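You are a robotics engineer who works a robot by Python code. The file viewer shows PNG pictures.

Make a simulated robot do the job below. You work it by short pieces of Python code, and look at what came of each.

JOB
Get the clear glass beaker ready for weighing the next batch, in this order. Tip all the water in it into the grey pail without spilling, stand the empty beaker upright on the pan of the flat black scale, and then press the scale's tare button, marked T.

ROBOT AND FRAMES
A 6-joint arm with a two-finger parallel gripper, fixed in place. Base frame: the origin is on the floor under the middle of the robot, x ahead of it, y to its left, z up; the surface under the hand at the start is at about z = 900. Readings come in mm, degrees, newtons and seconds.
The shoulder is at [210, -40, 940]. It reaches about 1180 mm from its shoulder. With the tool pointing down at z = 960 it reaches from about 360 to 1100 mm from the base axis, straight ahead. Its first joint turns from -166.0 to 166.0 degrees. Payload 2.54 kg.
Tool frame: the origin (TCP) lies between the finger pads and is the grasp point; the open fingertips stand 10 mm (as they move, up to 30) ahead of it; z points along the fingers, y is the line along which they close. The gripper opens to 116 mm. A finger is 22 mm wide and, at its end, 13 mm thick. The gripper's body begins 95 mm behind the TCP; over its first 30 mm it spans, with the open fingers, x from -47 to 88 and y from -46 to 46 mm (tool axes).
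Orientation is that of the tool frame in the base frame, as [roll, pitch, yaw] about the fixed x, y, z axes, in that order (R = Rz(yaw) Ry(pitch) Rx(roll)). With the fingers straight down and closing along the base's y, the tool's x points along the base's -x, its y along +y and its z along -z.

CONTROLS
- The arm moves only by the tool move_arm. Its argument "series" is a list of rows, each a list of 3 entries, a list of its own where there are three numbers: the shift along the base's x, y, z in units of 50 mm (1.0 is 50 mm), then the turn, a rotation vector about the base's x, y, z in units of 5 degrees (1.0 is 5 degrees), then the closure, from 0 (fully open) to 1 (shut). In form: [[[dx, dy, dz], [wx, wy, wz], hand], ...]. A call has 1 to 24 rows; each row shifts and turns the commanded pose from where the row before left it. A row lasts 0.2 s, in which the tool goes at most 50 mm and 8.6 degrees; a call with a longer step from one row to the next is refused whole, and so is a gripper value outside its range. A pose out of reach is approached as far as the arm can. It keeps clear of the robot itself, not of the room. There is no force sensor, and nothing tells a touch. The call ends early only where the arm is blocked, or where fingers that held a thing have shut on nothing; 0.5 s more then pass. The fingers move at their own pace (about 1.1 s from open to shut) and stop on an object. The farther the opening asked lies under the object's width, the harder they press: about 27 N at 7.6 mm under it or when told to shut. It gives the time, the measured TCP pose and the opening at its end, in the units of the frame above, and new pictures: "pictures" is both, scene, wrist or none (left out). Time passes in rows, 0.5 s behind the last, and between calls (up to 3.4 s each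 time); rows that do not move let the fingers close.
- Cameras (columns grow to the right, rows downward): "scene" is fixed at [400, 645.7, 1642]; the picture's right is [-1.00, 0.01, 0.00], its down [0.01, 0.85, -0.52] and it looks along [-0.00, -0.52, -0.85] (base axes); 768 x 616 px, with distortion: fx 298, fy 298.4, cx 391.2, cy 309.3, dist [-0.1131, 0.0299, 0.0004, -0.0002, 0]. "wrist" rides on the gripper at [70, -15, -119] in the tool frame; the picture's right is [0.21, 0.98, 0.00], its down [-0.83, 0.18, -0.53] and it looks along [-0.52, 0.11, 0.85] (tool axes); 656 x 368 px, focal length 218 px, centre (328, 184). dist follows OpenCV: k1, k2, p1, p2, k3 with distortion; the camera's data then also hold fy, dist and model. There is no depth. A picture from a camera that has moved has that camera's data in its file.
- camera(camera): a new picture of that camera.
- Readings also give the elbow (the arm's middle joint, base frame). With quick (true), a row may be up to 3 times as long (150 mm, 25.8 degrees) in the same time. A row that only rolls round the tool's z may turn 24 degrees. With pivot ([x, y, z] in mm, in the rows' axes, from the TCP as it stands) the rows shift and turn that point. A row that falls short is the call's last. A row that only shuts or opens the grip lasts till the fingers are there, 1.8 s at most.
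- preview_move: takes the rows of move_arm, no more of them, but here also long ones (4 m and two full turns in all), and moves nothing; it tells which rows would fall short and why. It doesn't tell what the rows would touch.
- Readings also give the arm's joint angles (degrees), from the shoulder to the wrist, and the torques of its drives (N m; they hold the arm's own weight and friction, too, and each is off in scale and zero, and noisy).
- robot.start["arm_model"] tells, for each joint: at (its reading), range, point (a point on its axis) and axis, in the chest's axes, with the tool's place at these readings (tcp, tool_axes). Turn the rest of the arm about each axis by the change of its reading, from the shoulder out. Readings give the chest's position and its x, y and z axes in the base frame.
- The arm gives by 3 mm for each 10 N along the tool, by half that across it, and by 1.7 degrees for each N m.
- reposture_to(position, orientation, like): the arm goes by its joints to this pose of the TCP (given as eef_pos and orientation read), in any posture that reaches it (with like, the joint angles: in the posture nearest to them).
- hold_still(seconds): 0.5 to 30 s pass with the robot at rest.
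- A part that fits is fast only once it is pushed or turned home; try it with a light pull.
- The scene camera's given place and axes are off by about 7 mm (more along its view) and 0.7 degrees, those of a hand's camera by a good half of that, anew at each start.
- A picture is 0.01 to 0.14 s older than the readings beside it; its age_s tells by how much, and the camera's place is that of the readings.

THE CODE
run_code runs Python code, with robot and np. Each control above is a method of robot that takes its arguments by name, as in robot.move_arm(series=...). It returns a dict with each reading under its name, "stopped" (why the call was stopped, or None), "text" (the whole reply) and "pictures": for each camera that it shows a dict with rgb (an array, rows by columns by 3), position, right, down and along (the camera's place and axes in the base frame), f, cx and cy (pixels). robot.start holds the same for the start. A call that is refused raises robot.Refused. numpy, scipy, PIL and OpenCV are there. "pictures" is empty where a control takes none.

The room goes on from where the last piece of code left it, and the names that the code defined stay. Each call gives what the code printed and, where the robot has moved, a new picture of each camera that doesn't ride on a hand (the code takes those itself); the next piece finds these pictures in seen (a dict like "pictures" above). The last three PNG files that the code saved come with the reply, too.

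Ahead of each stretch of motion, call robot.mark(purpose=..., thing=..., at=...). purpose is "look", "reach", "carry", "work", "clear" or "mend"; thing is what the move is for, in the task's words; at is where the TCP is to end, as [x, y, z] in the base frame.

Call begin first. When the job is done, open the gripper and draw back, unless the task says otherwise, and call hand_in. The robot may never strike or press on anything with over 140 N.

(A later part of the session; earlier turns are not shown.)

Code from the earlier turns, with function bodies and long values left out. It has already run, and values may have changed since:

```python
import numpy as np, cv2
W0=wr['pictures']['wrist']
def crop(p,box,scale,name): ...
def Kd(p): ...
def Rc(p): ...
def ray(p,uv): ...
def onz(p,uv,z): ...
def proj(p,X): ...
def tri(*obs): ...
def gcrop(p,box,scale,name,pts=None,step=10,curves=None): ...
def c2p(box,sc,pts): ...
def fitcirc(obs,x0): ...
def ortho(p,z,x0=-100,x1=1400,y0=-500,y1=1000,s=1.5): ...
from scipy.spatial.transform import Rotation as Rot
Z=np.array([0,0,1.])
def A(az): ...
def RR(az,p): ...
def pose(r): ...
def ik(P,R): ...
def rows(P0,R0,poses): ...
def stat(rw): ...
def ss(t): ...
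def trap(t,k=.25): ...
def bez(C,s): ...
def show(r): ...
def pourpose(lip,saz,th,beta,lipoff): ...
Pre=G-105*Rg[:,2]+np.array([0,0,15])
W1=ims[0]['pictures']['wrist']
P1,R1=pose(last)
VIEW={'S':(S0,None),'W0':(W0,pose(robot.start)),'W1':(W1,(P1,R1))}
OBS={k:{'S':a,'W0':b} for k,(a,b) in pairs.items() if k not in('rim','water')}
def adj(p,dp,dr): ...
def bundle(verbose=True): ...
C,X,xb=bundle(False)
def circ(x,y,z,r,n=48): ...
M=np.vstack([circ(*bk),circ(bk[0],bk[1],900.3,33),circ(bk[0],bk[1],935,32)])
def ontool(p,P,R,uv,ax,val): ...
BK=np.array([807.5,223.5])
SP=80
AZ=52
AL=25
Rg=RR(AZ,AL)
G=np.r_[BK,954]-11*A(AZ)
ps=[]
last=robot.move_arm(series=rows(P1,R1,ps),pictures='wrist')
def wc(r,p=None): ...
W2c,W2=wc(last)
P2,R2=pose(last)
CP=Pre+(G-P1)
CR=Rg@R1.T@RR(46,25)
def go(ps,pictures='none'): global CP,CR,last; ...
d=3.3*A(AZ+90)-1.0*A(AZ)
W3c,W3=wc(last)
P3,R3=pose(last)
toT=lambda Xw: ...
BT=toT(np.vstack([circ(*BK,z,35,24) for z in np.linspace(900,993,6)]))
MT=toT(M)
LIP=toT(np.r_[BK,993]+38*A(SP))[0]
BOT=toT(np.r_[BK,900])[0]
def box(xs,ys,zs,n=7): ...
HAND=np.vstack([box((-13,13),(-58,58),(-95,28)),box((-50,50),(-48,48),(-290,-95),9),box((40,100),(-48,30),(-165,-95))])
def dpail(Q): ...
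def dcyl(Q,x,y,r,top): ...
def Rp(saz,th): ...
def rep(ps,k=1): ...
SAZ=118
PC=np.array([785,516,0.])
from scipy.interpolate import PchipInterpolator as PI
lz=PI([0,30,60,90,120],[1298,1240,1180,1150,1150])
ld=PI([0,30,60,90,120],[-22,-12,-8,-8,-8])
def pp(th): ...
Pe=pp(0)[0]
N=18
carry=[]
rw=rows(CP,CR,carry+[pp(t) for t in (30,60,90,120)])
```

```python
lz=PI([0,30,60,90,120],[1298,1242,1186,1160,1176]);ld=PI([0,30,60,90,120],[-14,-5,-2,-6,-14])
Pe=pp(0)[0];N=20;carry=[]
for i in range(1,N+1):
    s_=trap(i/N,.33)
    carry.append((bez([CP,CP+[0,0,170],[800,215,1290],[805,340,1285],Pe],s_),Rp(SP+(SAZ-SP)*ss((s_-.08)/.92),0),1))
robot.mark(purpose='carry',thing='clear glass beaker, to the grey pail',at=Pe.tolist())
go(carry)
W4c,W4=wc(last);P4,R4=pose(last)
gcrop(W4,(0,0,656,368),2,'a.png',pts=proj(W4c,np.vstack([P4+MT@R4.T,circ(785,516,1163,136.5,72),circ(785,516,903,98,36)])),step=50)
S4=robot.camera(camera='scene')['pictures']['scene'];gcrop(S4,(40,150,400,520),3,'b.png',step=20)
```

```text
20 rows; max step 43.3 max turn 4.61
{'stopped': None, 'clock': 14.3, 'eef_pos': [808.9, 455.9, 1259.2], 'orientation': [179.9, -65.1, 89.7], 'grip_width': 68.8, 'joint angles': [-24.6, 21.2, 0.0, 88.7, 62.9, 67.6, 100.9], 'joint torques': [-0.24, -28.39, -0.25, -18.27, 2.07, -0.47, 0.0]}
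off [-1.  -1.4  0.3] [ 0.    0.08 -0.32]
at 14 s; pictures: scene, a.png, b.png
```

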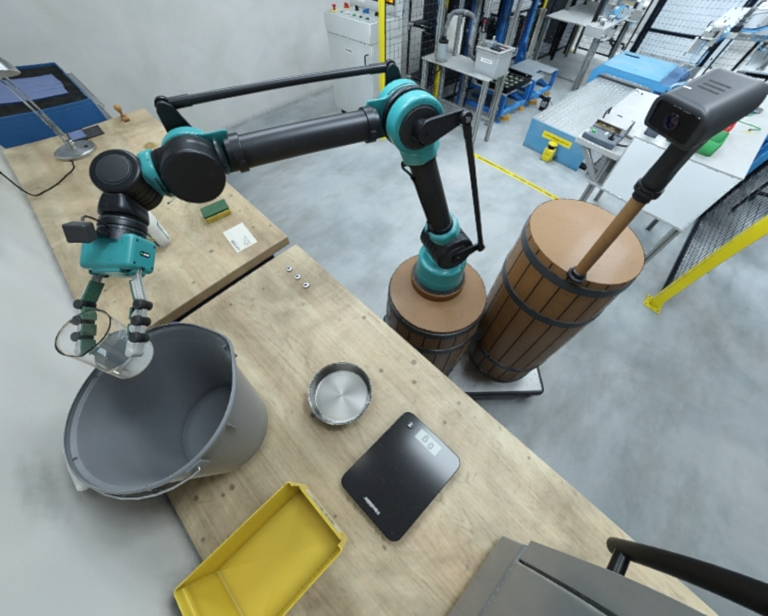

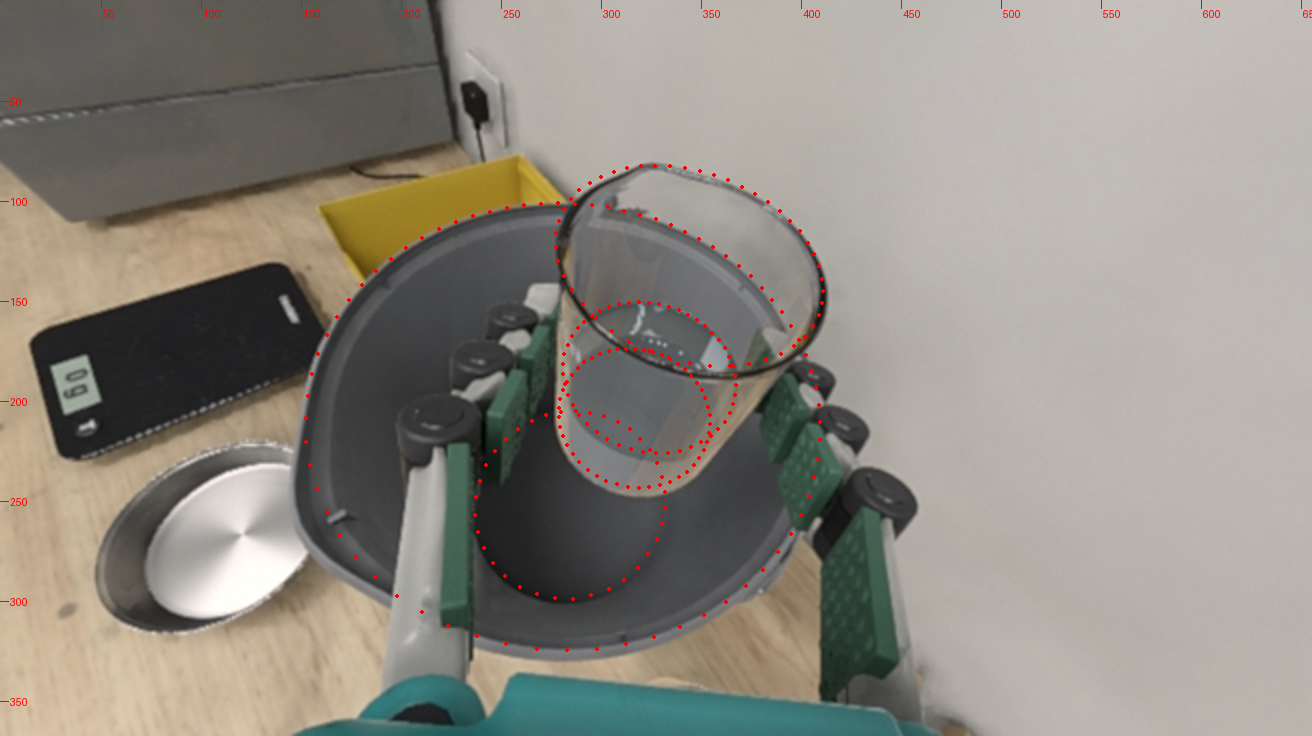

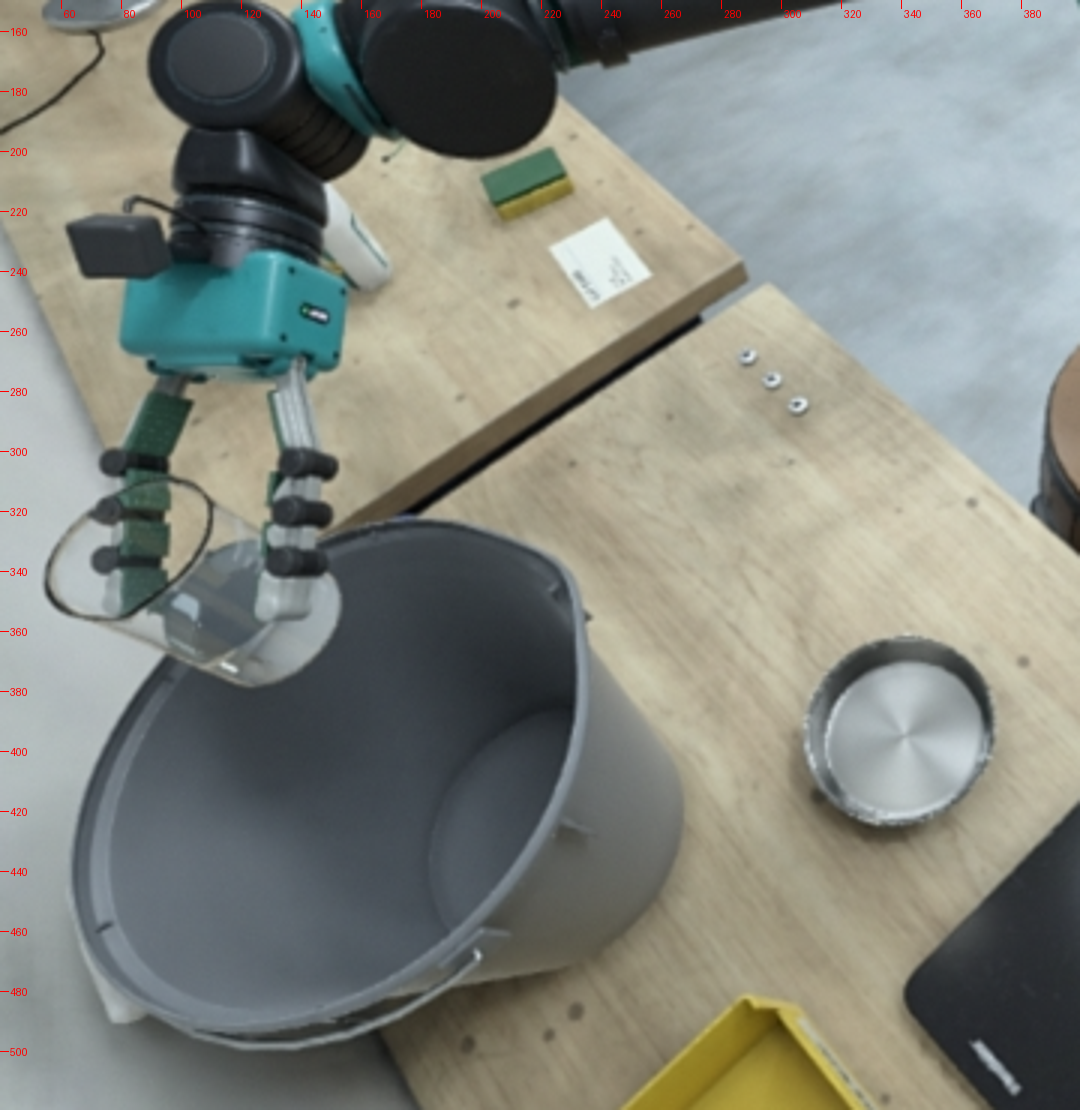

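```python
dth=[2,5,7.5,8,8,8,7,5.5,4,3,2.5,2.3,2.3,2.3,2.3,2.4,2.5,2.7,3,3.2,3.4,3.4,3,1.7]
ths=np.cumsum(dth);pour=[pp(t) for t in ths];rep(pour,3);rep([pp(t) for t in (100,110,120)])
assert min(dpail(P+np.vstack([BT,HAND])@R.T) for P,R,g in pour)>25
robot.mark(purpose='work',thing='water in the beaker, into the grey pail',at=pp(120)[0].tolist())
go(pour,'both')
W5c,W5=wc(last,last['pictures']['wrist']);P5,R5=pose(last)
gcrop(W5,(0,0,656,368),2,'a.png',pts=proj(W5c,np.vstack([P5+MT[:48]@R5.T,circ(785,516,1163,136.5,72)])),step=50)
S5=last['pictures']['scene'];gcrop(S5,(40,250,400,616),3,'b.png',step=20)
```

```text
[ 810.  457. 1257.] lip [ 791.  504. 1294.] tilt 2.0 pail 63 83 bottle 184 [-25.  22.  88.  61.  67. 101. 703.]
[ 812.  454. 1239.] lip [ 788.  510. 1256.] tilt 22.0 pail 44 67 bottle 169 [-29.  22.  82.  39.  64. 103. 729.]
[ 811.  456. 1218.] lip [ 786.  513. 1210.] tilt 45.0 pail 33 56 bottle 151 [-36.  24.  78.  13.  63. 111. 747.]
[ 809.  459. 1210.] lip [ 786.  514. 1189.] tilt 58.0 pail 31 55 bottle 140 [-40.  25.  77.  -2.  64. 116. 754.]
[ 808.  462. 1208.] lip [ 786.  514. 1180.] tilt 65.0 pail 32 57 bottle 137 [-43.  26.  77. -10.  66. 119. 759.]
[ 806.  465. 1207.] lip [ 786.  513. 1172.] tilt 72.0 pail 33 57 bottle 136 [-45.  27.  77. -17.  69. 121. 762.]
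[ 804.  468. 1206.] lip [ 787.  512. 1164.] tilt 80.0 pail 35 55 bottle 137 [-48.  29.  77. -25.  72. 122. 766.]
[ 801.  474. 1210.] lip [ 788.  511. 1160.] tilt 90.0 pail 38 55 bottle 145 [-51.  31.  78. -35.  77. 123. 771.]
[ 798.  480. 1217.] lip [ 789.  509. 1161.] tilt 100.0 pail 43 51 bottle 159 [-54.  33.  78. -44.  82. 123. 776.]
[ 794.  486. 1226.] lip [ 790.  506. 1166.] tilt 110.0 pail 55 37 bottle 178 [-56.  36.  79. -53.  87. 121. 780.]
[ 791.  493. 1238.] lip [ 792.  504. 1176.] tilt 120.0 pail 76 29 bottle 201 [-58.  38.  81. -61.  91. 118. 782.]
24 rows; max step 7.3 max turn 8.0
{'stopped': None, 'clock': 19.5, 'eef_pos': [797.7, 475.5, 1214.9], 'orientation': [148.5, 26.9, 105.3], 'grip_width': 68.8, 'joint angles': [-52.4, 31.7, 0.0, 77.7, -39.3, 79.3, 123.3], 'joint torques': [-0.28, -32.32, -0.25, -16.76, -1.53, -0.35, 0.02]}
off [-1.9 -1.1  1.8] [-0.18  0.09 -0.07]
at 20 s; pictures: scene, a.png, b.png
```

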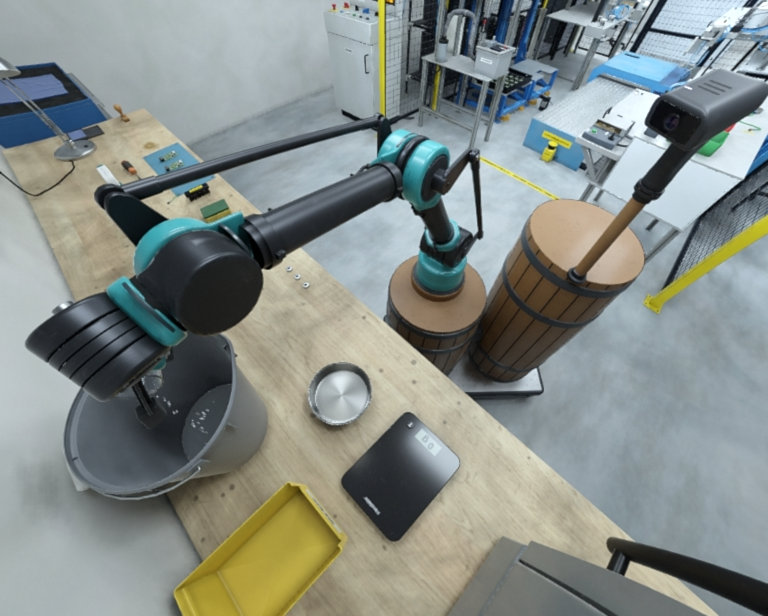

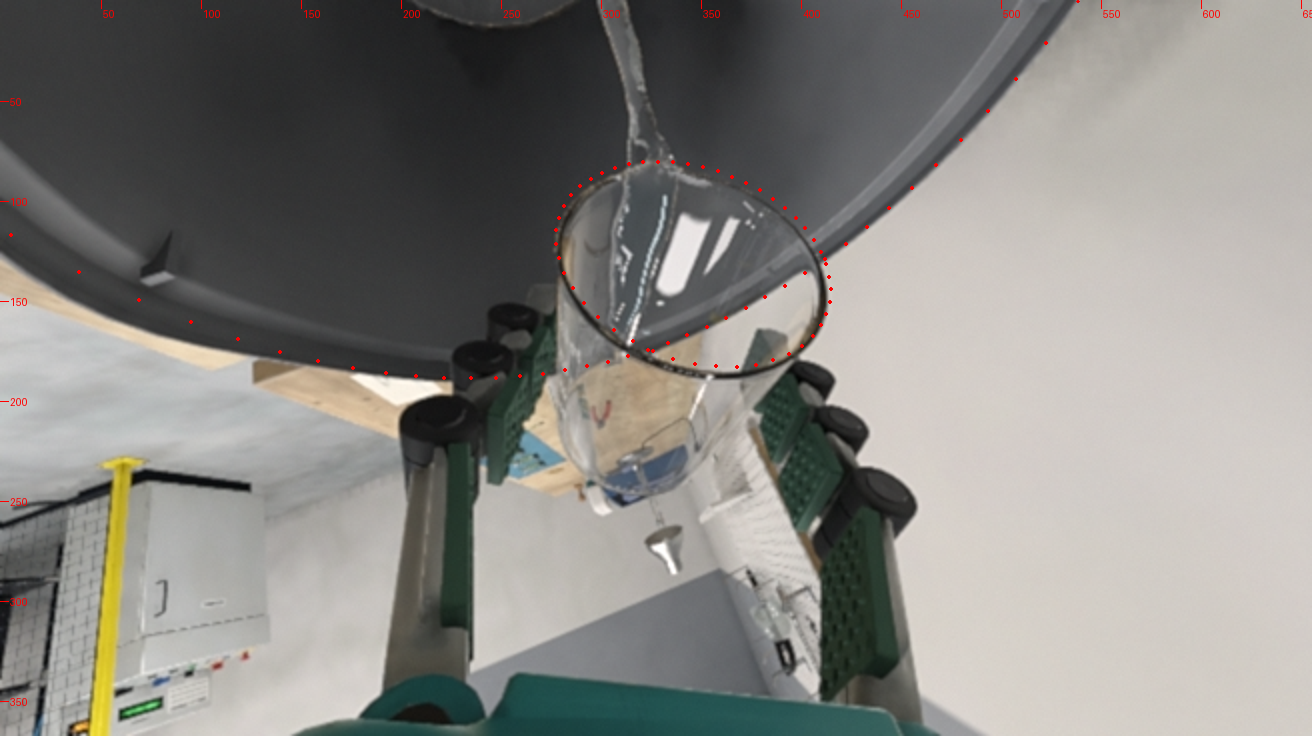

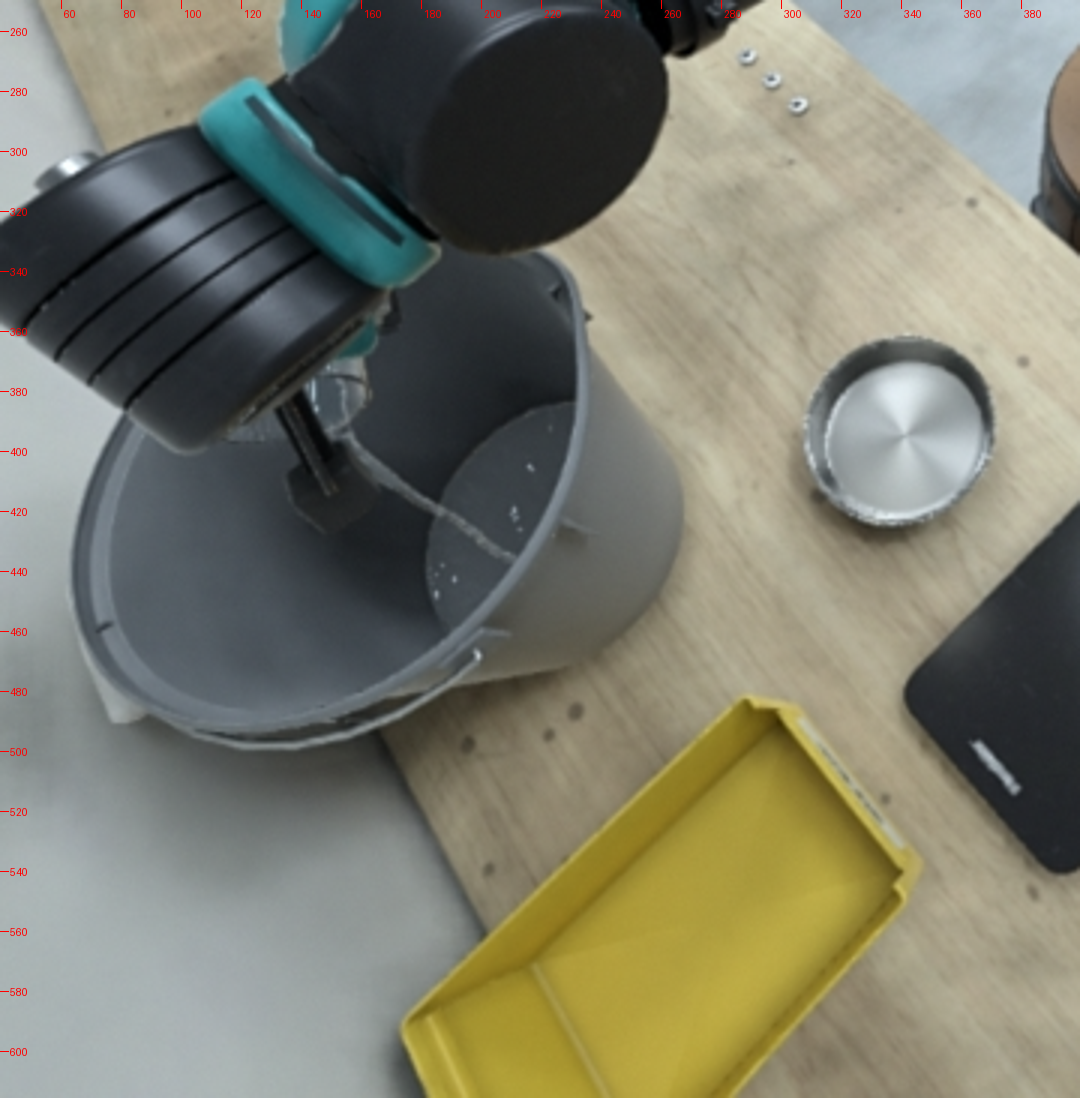

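```python
t0=ths[-1];N=7
go([pp(t0+(120-t0)*trap(i/N,.35)) for i in range(1,N+1)])
last=robot.hold_still(seconds=1.5)
W6c,W6=wc(last);P6,R6=pose(last)
gcrop(W6,(150,0,520,300),3,'a.png',step=50)
```

```text
7 rows; max step 7.4 max turn 5.49
{'stopped': None, 'clock': 24.5, 'eef_pos': [789.4, 492.9, 1239.6], 'orientation': [140.2, 51.1, 100.2], 'grip_width': 68.8, 'joint angles': [-58.4, 37.5, 0.0, 80.3, -61.1, 91.1, 118.1], 'joint torques': [-0.41, -34.8, -0.23, -17.06, -2.16, 0.08, -0.04]}
off [-1.5 -0.1  1.1] [-0.23  0.17  0.09]
at 26 s; pictures: scene, a.png
```

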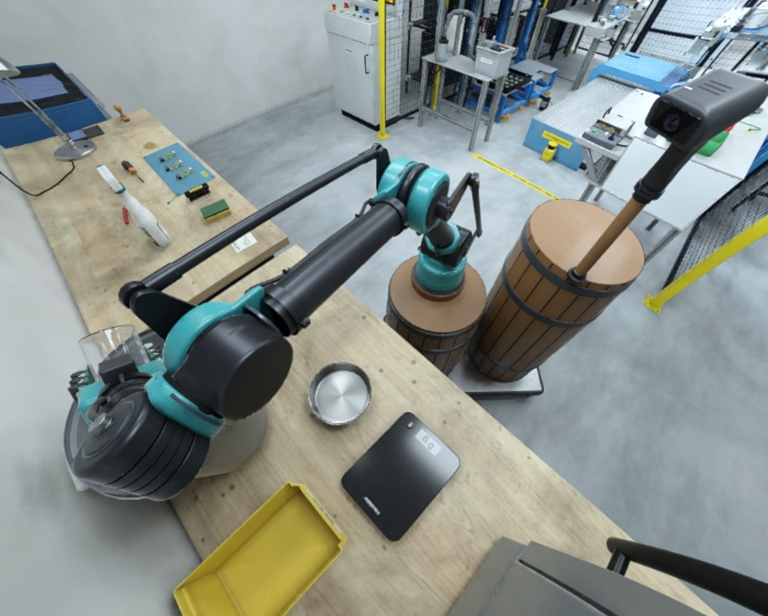

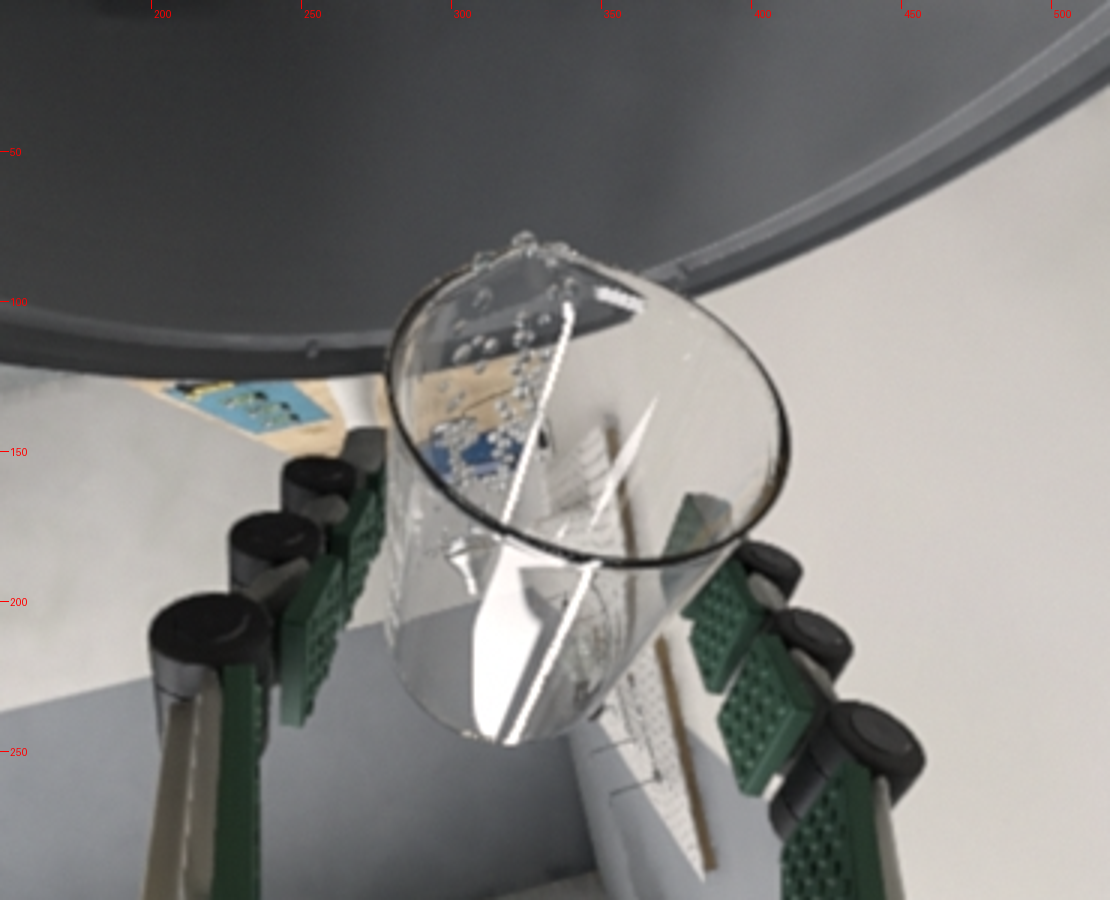

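```python
gcrop(W4,(0,110,180,330),5,'a.png',pts=proj(W4c,np.array([X[k] for k in ('T','d1','d2','d3','d4','logo','k5')])))
zs=918
cs=[onz(C['S'],uv,zs) for uv in c2p((330,400),7,[(548,85),(908,440),(448,990),(80,570)])]
cw=[onz(C['W0'],uv,zs) for uv in c2p((370,55),8,[(97,395),(560,108),(735,640),(320,852)])]
print(np.round(cs),np.round(cw),np.mean(cs,0),np.mean(cw,0))
for k in ('T','d1','d2','d3','d4','logo'):print(k,X[k].round(1))
W7c,W7=wc(last);gcrop(W7,(250,50,450,270),5,'b.png',step=20)
```

```text
[[351. 481. 918.]
 [242. 592. 918.]
 [387. 736. 918.]
 [497. 627. 918.]] [[353. 480. 918.]
 [241. 591. 918.]
 [384. 736. 918.]
 [496. 624. 918.]] [369.30009557 608.98974722 918.        ] [368.69281853 607.80196292 918.        ]
T [347.6 509.2 918.1]
d1 [322.  517.4 912.8]
d2 [277.7 560.6 915.1]
d3 [295.6 577.7 921.6]
d4 [339.3 535.4 919.1]
logo [431.5 672.6 918.6]
at 26 s; pictures: a.png, b.png
```

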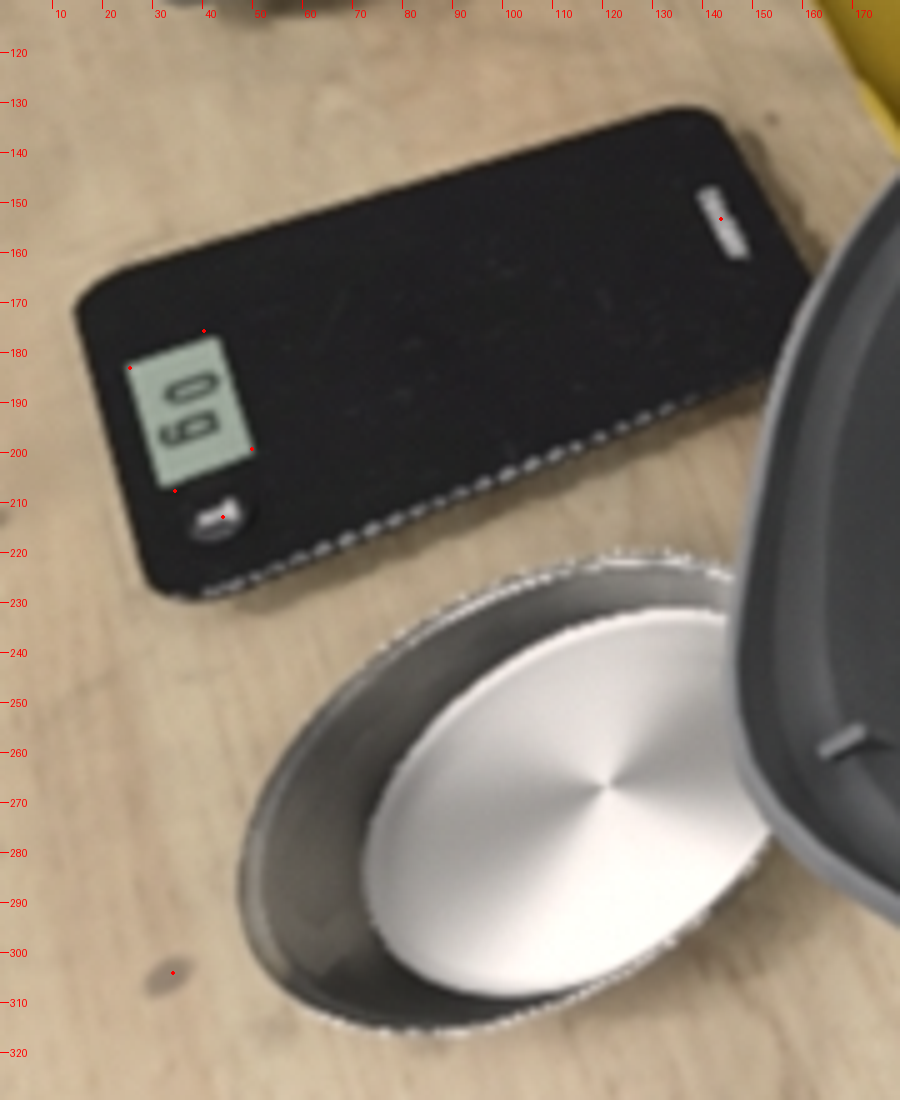

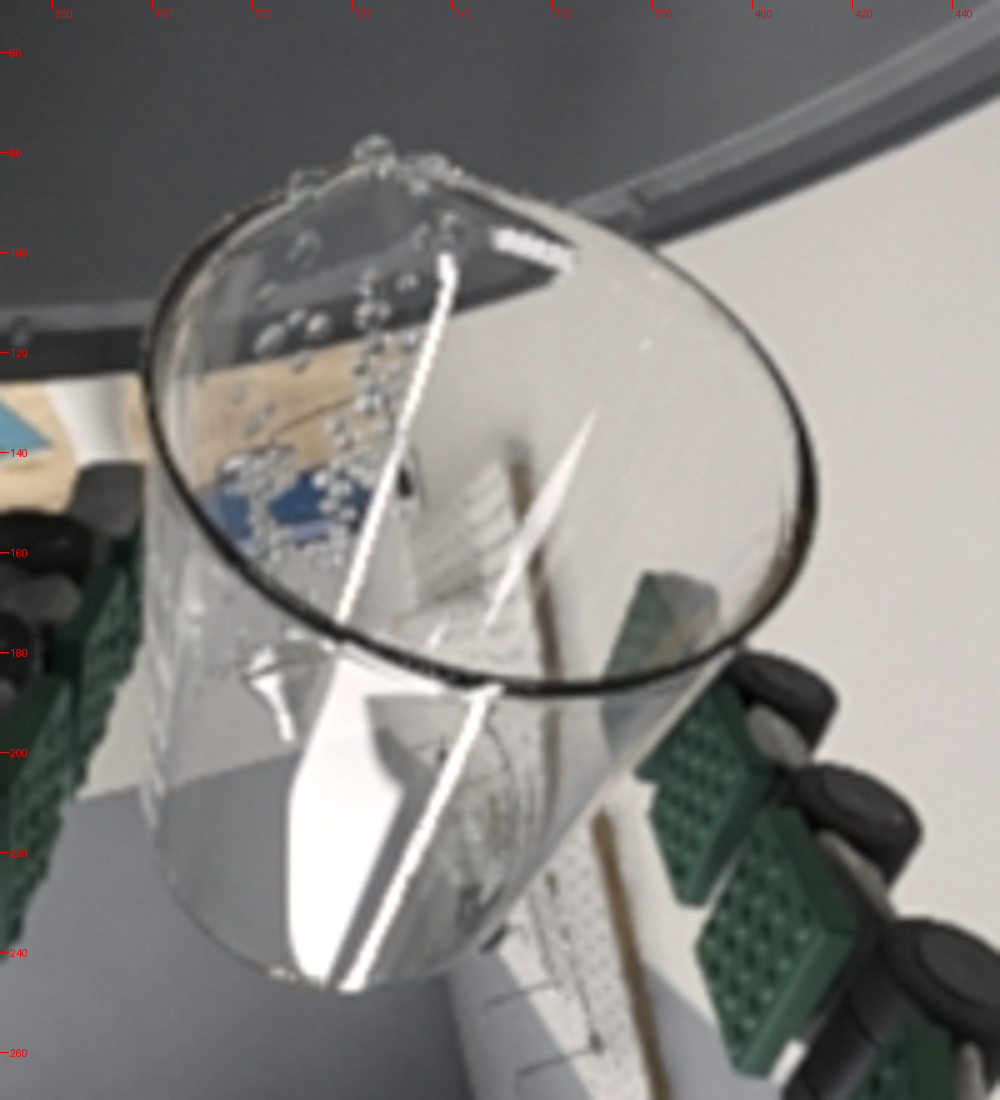

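```python
for p,(P,R) in ((W0,pose(robot.start)),(W1,(P1,R1)),(W2,(P2,R2)),(W3,(P3,R3)),(W4,(P4,R4)),(W5,(P5,R5)),(W6,(P6,R6))): print((R.T@(p['position']-P)).round(1),(R.T@p['along']).round(3))
VIEW['W4']=(W4,(P4,R4))
f=lambda x,y:c2p((0,110),5,[(x,y)])[0]
for k,uv in {'T':f(219,515),'d1':f(161,489),'d2':f(124,365),'d3':f(217,336),'d4':f(255,454),'logo':f(722,222),'k5':f(168,976)}.items(): OBS[k]['W4']=uv
C,X,xb=bundle(False)
for k in ('T','d1','d2','d3','d4','logo','k5'):print(k,X[k].round(1))
```

```text
[  69.7  -16.6 -119.1] [-0.523  0.111  0.845]
[  70.9  -13.5 -119.5] [-0.522  0.115  0.845]
[  69.3  -14.8 -119.5] [-0.522  0.115  0.845]
[  71.3  -14.5 -118.8] [-0.522  0.112  0.846]
[  70.   -14.5 -119.9] [-0.523  0.113  0.845]
[  68.3  -15.1 -117.5] [-0.521  0.114  0.846]
[  70.4  -15.9 -117.5] [-0.521  0.114  0.846]
cost 17.514882383321396 
 [[-1.700e-01 -1.114e+01 -1.651e+01 -2.300e-01  7.300e-01 -2.000e-02]
 [ 1.970e+00 -3.000e+00  4.250e+00 -6.000e-02  1.000e-01 -1.900e-01]
 [-1.100e-01  7.300e-01  4.000e-02  1.400e-01 -4.000e-02  8.000e-02]
 [-5.300e-01  7.600e-01 -7.000e-02  9.000e-02  6.000e-02  7.000e-02]
 [-0.000e+00  9.000e-02 -3.000e-02  3.000e-02 -1.000e-02  1.000e-02]] tables [900.  899.3] 1.9
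T [347.6 509.2 919.5]
d1 [321.7 516.7 916.5]
d2 [277.8 560.4 917.1]
d3 [295.7 578.3 917. ]
d4 [339.3 534.9 916.9]
logo [431.6 672.4 917.6]
k5 [415.7 371.5 900. ]
at 26 s; pictures: none, as the robot has not moved
```

```python
SZ2=123;Rs=Rp(SZ2,0)
PL=np.array([380,619,917.])-Rs@BOT;PL[2]=968.8;print(PL)
HV=PL+[0,0,22]
N=24;ps=[]
dense=np.array([bez([CP,[720,515,1290],[480,585,1330],HV+[0,0,190],HV],s) for s in np.linspace(0,1,400)])
al=np.r_[0,np.cumsum(np.linalg.norm(np.diff(dense,axis=0),axis=1))]
for i in range(1,N+1):
    s_=trap((i-2)/(N-2),.36);u=trap(i/19,.2)
    P=np.array([np.interp(s_*al[-1],al,dense[:,k]) for k in range(3)])
    ps.append((P,Rp(SAZ+(SZ2-SAZ)*s_,120*(1-u)),1))
rep(ps);rw=rows(CP,CR,ps);stat(rw);print(robot.preview_move(series=rw)['text'])
```

```text
[381.60763018 606.2789338  968.8       ]
[ 791.  493. 1238.] lip [ 791.  504. 1176.] tilt 120.0 pail 75 30 bottle 201 [-58.  38.  80. -61.  91. 118. 783.]
[ 791.  493. 1238.] lip [ 790.  507. 1177.] tilt 117.0 pail 73 33 bottle 198 [-58.  37.  79. -58.  90. 119. 785.]
[ 790.  493. 1239.] lip [ 787.  512. 1178.] tilt 111.0 pail 70 44 bottle 193 [-57.  37.  77. -53.  87. 121. 789.]
[ 787.  494. 1241.] lip [ 780.  520. 1184.] tilt 103.0 pail 70 62 bottle 191 [-56.  36.  74. -47.  84. 123. 793.]
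[ 779.  497. 1246.] lip [ 768.  529. 1193.] tilt 96.0 pail 76 79 bottle 194 [-55.  34.  72. -40.  81. 125. 796.]
[ 764.  501. 1253.] lip [ 749.  540. 1206.] tilt 88.0 pail 84 80 bottle 206 [-54.  33.  69. -33.  78. 126. 797.]
[ 740.  508. 1262.] lip [ 723.  552. 1221.] tilt 80.0 pail 85 71 bottle 226 [-54.  30.  68. -26.  74. 128. 795.]
[ 709.  517. 1271.] lip [ 689.  566. 1236.] tilt 72.0 pail 77 58 bottle 254 [-54.  27.  68. -20.  71. 129. 787.]
[ 671.  528. 1276.] lip [ 648.  581. 1249.] tilt 64.0 pail 57 61 bottle 287 [-55.  23.  68. -13.  68. 131. 775.]
[ 630.  540. 1277.] lip [ 605.  595. 1258.] tilt 56.0 pail 44 79 bottle 321 [-56.  18.  70.  -7.  65. 132. 756.]
[ 589.  552. 1273.] lip [ 563.  609. 1262.] tilt 48.0 pail 53 92 bottle 352 [-57.  14.  73.  -0.  61. 133. 731.]
[ 548.  563. 1263.] lip [ 521.  620. 1261.] tilt 40.0 pail 74 97 bottle 381 [-59.  10.  77.   6.  57. 134. 700.]
[ 510.  573. 1247.] lip [ 483.  630. 1253.] tilt 32.0 pail 101 108 bottle 409 [-60.   6.  82.  13.  53. 135. 662.]
[ 475.  583. 1223.] lip [ 448.  638. 1238.] tilt 24.0 pail 133 129 bottle 433 [-62.   2.  88.  20.  49. 135. 618.]
[ 445.  591. 1194.] lip [ 419.  644. 1217.] tilt 17.0 pail 169 153 bottle 436 [-63.   0.  95.  27.  45. 133. 568.]
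[ 420.  597. 1159.] lip [ 396.  647. 1190.] tilt 9.0 pail 203 168 bottle 435 [-64.  -0. 104.  36.  42. 131. 517.]
[ 403.  601. 1120.] lip [ 380.  648. 1156.] tilt 3.0 pail 224 181 bottle 427 [-64.   1. 113.  43.  39. 128. 473.]
[ 391.  604. 1082.] lip [ 369.  649. 1121.] tilt 0.0 pail 238 194 bottle 422 [-65.   3. 120.  46.  38. 127. 441.]
[ 385.  605. 1049.] lip [ 363.  650. 1088.] tilt 0.0 pail 249 204 bottle 419 [-66.   6. 126.  46.  37. 127. 422.]
[ 383.  606. 1023.] lip [ 361.  651. 1062.] tilt 0.0 pail 255 209 bottle 416 [-66.   8. 130.  46.  37. 127. 409.]
[ 382.  606. 1005.] lip [ 360.  651. 1044.] tilt 0.0 pail 258 211 bottle 414 [-66.  10. 133.  46.  37. 127. 402.]
[382. 606. 995.] lip [ 359.  651. 1034.] tilt 0.0 pail 260 213 bottle 413 [-66.  11. 135.  46.  37. 127. 398.]
[382. 606. 991.] lip [ 359.  651. 1030.] tilt 0.0 pail 261 213 bottle 413 [-66.  11. 136.  46.  37. 127. 396.]
[382. 606. 991.] lip [ 359.  651. 1030.] tilt 0.0 pail 261 213 bottle 413 [-66.  12. 136.  46.  37. 127. 396.]
24 rows; max step 43.1 max turn 7.9
every row is in reach
at 26 s; pictures: scene
```

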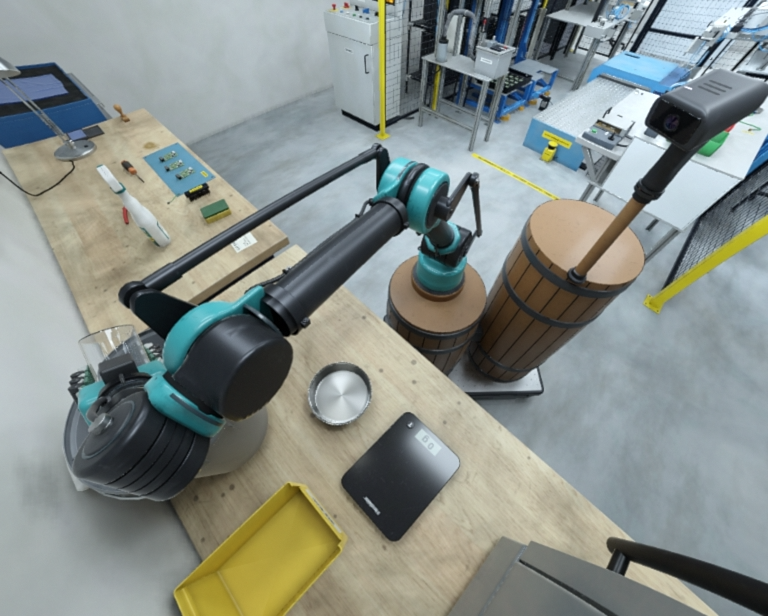

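```python
ps=[]
for i in range(1,N+1):
    s_=trap((i-3.6)/(N-3.6),.34);u=trap(i/19,.2)
    P=np.array([np.interp(s_*al[-1],al,dense[:,k]) for k in range(3)])
    ps.append((P,Rp(SAZ+(SZ2-SAZ)*s_,120*(1-u)),1))
m=min(dpail(P+np.vstack([BT,HAND])@R.T) for P,R,g in ps[2:]);print(m);assert m>30
robot.mark(purpose='carry',thing='empty beaker, onto the pan of the scale',at=PL.tolist())
go(ps)
W8c,W8=wc(last);P8,R8=pose(last)
gcrop(W8,(0,0,656,368),2,'a.png',pts=proj(W8c,np.vstack([circ(380,619,917,34),[X[k] for k in ('T','d1','d2','d3','d4','logo','k2')]])),step=50)
S8=robot.camera(camera='scene')['pictures']['scene'];gcrop(S8,(300,380,490,570),5,'b.png',step=20,pts=proj(C['S'],P8+MT[:96]@R8.T))
```

```text
42.574783362783876
24 rows; max step 45.1 max turn 7.9
{'stopped': None, 'clock': 30.9, 'eef_pos': [381.8, 604.6, 991.9], 'orientation': [179.6, -64.8, 95.1], 'grip_width': 68.8, 'joint angles': [-65.8, 11.0, 0.0, 135.1, 45.7, 37.4, 127.5], 'joint torques': [-0.51, -20.33, -0.29, -14.32, 0.94, -1.03, 0.01]}
off [ 0.2 -1.7  1.1] [-0.29 -0.07 -0.19]
at 32 s; pictures: scene, a.png, b.png
```

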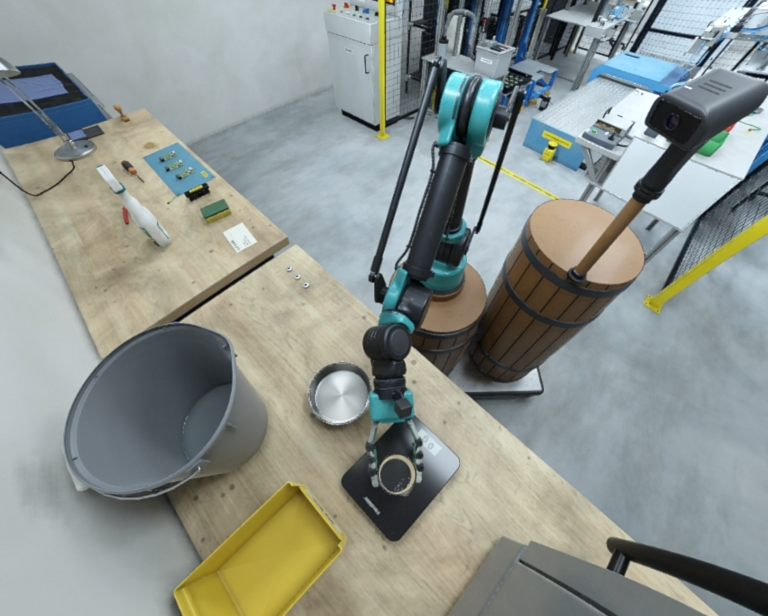

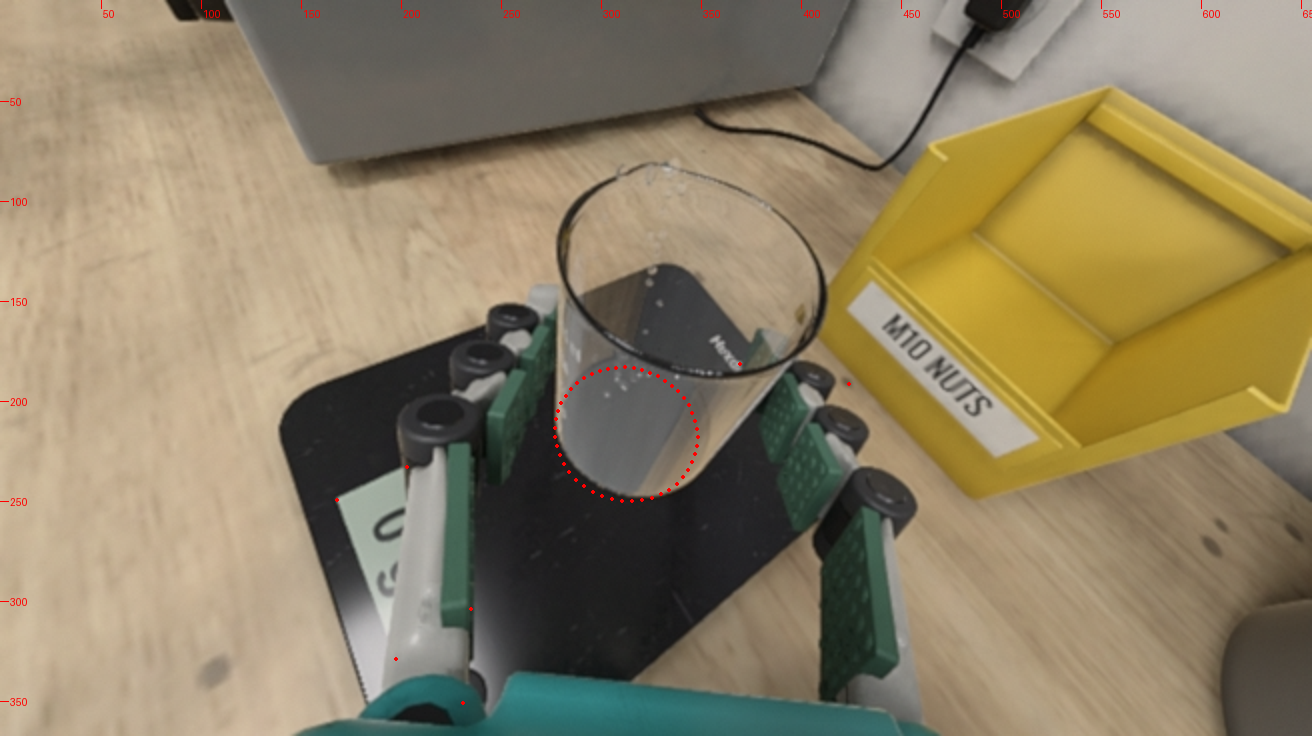

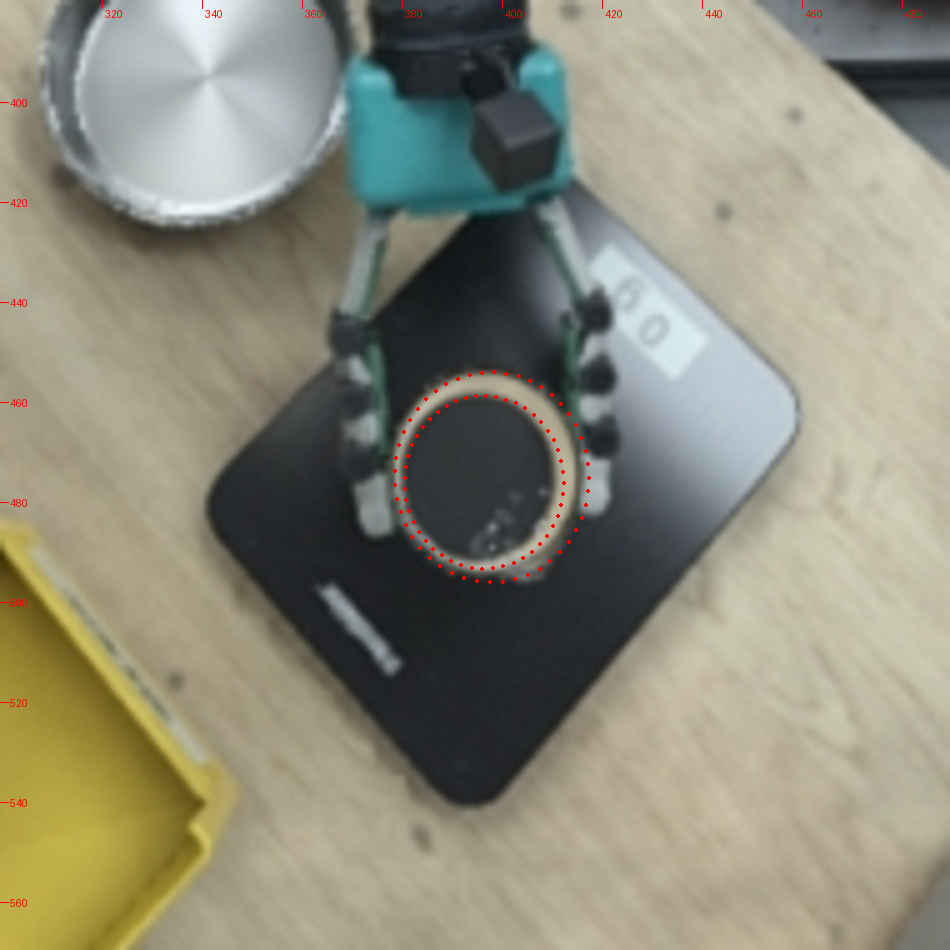

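```python
go([(PL+[0,0,h],Rs,1) for h in (18,12,6.5,3,1,0)])
W9c,W9=wc(last);P9,R9=pose(last)
gcrop(W9,(100,50,500,368),2.5,'a.png',pts=proj(W9c,circ(380,618,917,34)),step=50)
S9=robot.camera(camera='scene')['pictures']['scene'];gcrop(S9,(330,400,470,550),6,'b.png',step=20)
```

```text
6 rows; max step 6.0 max turn 0.0
{'stopped': None, 'clock': 33.4, 'eef_pos': [382.7, 605.1, 972.4], 'orientation': [-180.0, -65.1, 95.0], 'grip_width': 68.8, 'joint angles': [-65.8, 13.4, 0.0, 138.8, 46.5, 37.6, 126.9], 'joint torques': [-0.24, -20.67, -0.31, -11.46, -0.03, -0.21, 0.02]}
off [ 1.1 -1.2  3.6] [-0.01  0.13  0.07]
at 33 s; pictures: scene, a.png, b.png
```

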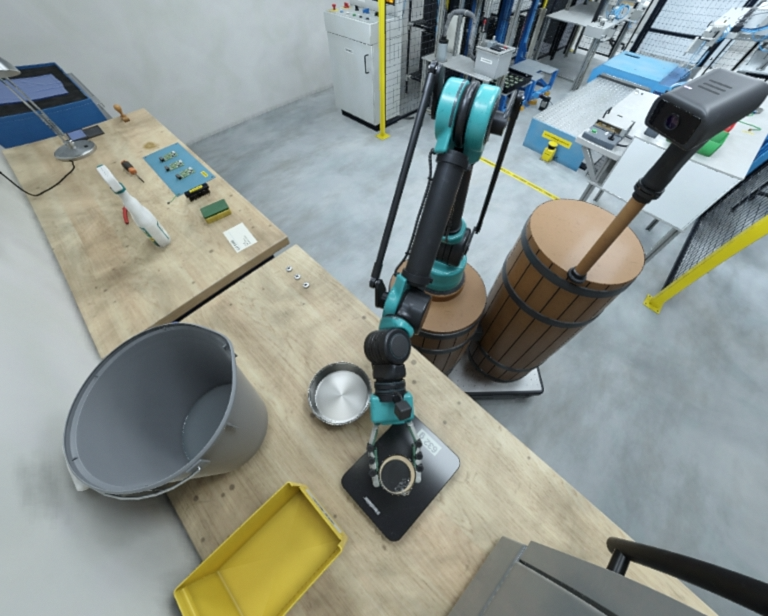

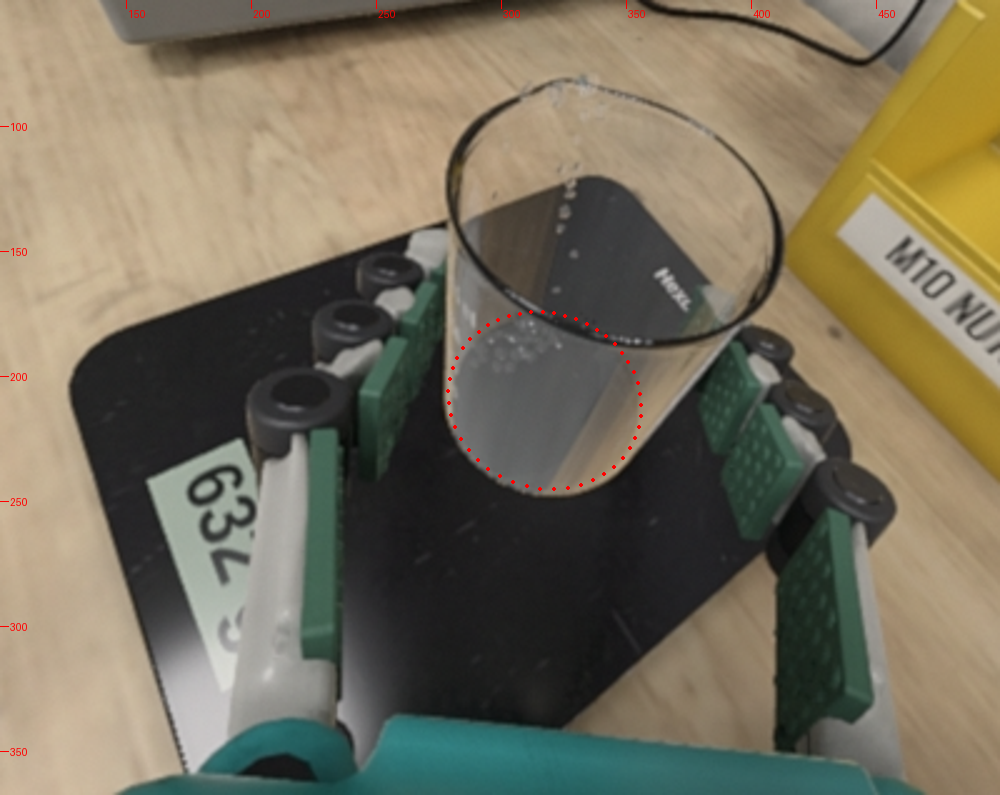

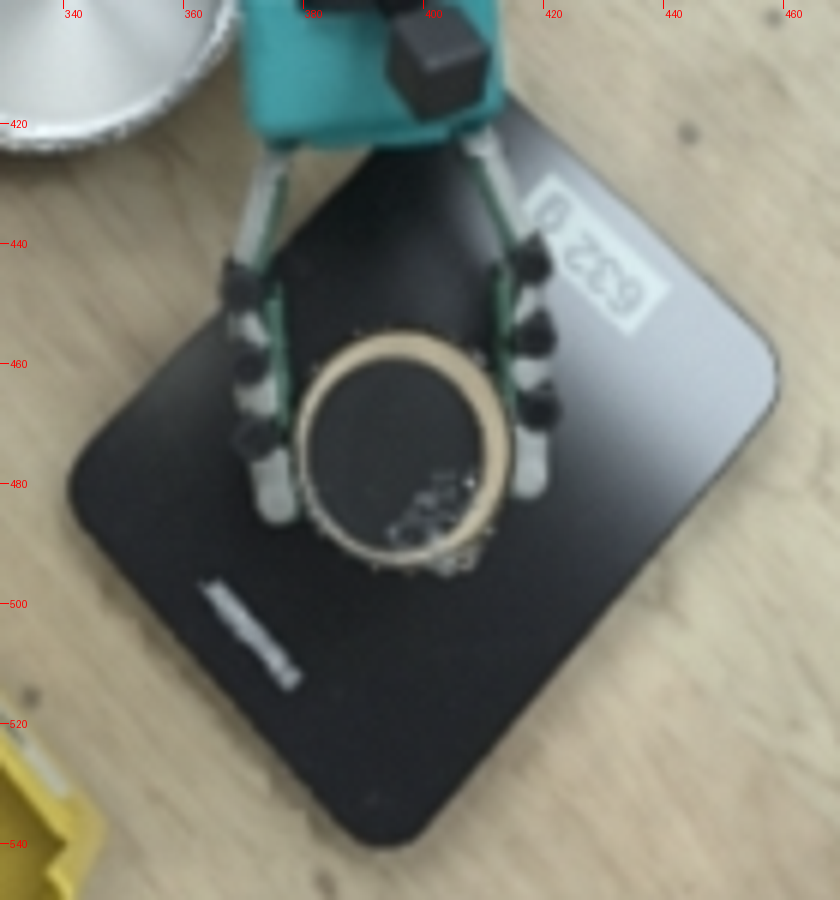

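```python
TB=X['T'].copy();Rv=RR(95,90);HT=np.array([TB[0]+.3,TB[1]+1.2,976.])
t=Rs[:,2];P0_=CP+[0,0,2]
from scipy.spatial.transform import Slerp
sl=Slerp([0,1],Rot.from_matrix([Rs,Rv]))
N=17;ps=[]
for i in range(1,N+1):
    s_=trap(i/N,.22);u=trap((i-3)/(N-4),.3)
    g=.1+.9*np.clip((i-7)/6,0,1)
    ps.append((bez([P0_,P0_-80*t,HT+[8,0,62],HT],s_),sl(u).as_matrix(),g))
def fing(w):
    tip=10+20*min(1,(116-w)/50)
    return np.vstack([box((-13,13),(s*w/2,s*(w/2+22)),(-60,tip)) for s in(-1,1)]+[HAND[343:]])
cl=[]
for P,R,g in ps:
    Q=P+fing(116*(1-g))@R.T;cl.append(dcyl(Q,380,618,35,1012));print(P.round(),round(g,2),round(cl[-1]),Q[:,2].min().round(),ik(P,R)[0])
full=[(CP+[0,0,1],Rs,.36),(P0_,Rs,.25),(P0_,Rs,.1)]+ps
pv=robot.preview_move(series=rows(CP,CR,full))['text'];print(pv)
assert min(cl)>12 and 'every row' in pv
robot.mark(purpose='clear',thing='empty beaker on the pan',at=ps[5][0].tolist())
go(full[:3])
Wc,Wp=wc(last);gcrop(Wp,(100,50,500,368),2.5,'a.png',step=50)
```

```text
[382. 605. 971.] 0.1 17 953.0 [-66.  14. 139.  46.  38. 127. 388.]
[382. 600. 974.] 0.1 17 956.0 [-65.  13. 139.  47.  38. 127. 384.]
[382. 589. 980.] 0.1 18 961.0 [-65.  11. 138.  47.  38. 126. 377.]
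[382. 575. 987.] 0.1 21 968.0 [-64.   9. 137.  47.  39. 126. 370.]
[380. 563. 993.] 0.1 25 975.0 [-64.   6. 134.  44.  40. 128. 369.]
[378. 552. 999.] 0.1 29 980.0 [-64.   3. 130.  38.  44. 132. 380.]
[ 375.  543. 1004.] 0.1 34 985.0 [-65.   1. 125.  31.  48. 138. 400.]
[ 372.  535. 1008.] 0.25 29 983.0 [-67.   0. 120.  24.  53. 143. 422.]
[ 368.  528. 1010.] 0.4 28 979.0 [-68.   0. 117.  18.  58. 148. 446.]
[ 364.  522. 1011.] 0.55 33 978.0 [-70.   2. 114.  13.  64. 152. 469.]
[ 360.  518. 1009.] 0.7 40 976.0 [-71.   3. 112.   9.  70. 155. 492.]
[ 357.  515. 1005.] 0.85 46 973.0 [-73.   6. 111.   6.  76. 157. 513.]
[353. 512. 999.] 1.0 52 967.0 [-74.   9. 110.   3.  83. 159. 532.]
[351. 511. 990.] 1.0 56 959.0 [-75.  11. 111.   1.  87. 160. 544.]
[349. 510. 981.] 1.0 58 951.0 [-76.  13. 112.   0.  90. 161. 547.]
[348. 510. 977.] 1.0 58 947.0 [-76.  13. 113.   0.  90. 161. 545.]
[348. 510. 976.] 1.0 58 946.0 [-76.  13. 113.   0.  90. 161. 545.]
every row is in reach
3 rows; max step 1.0 max turn 0.0
{'stopped': None, 'clock': 34.4, 'eef_pos': [380.1, 605.2, 971.5], 'orientation': [-180.0, -65.1, 94.9], 'grip_width': 104.0, 'joint angles': [-65.9, 13.4, 0.0, 138.8, 46.3, 37.5, 127.2], 'joint torques': [-0.25, -20.19, -0.14, -13.05, 0.86, -0.95, -0.05]}
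off [-1.5 -1.1  0.7] [-0.01  0.13 -0.03]
at 34 s; pictures: scene, a.png
```

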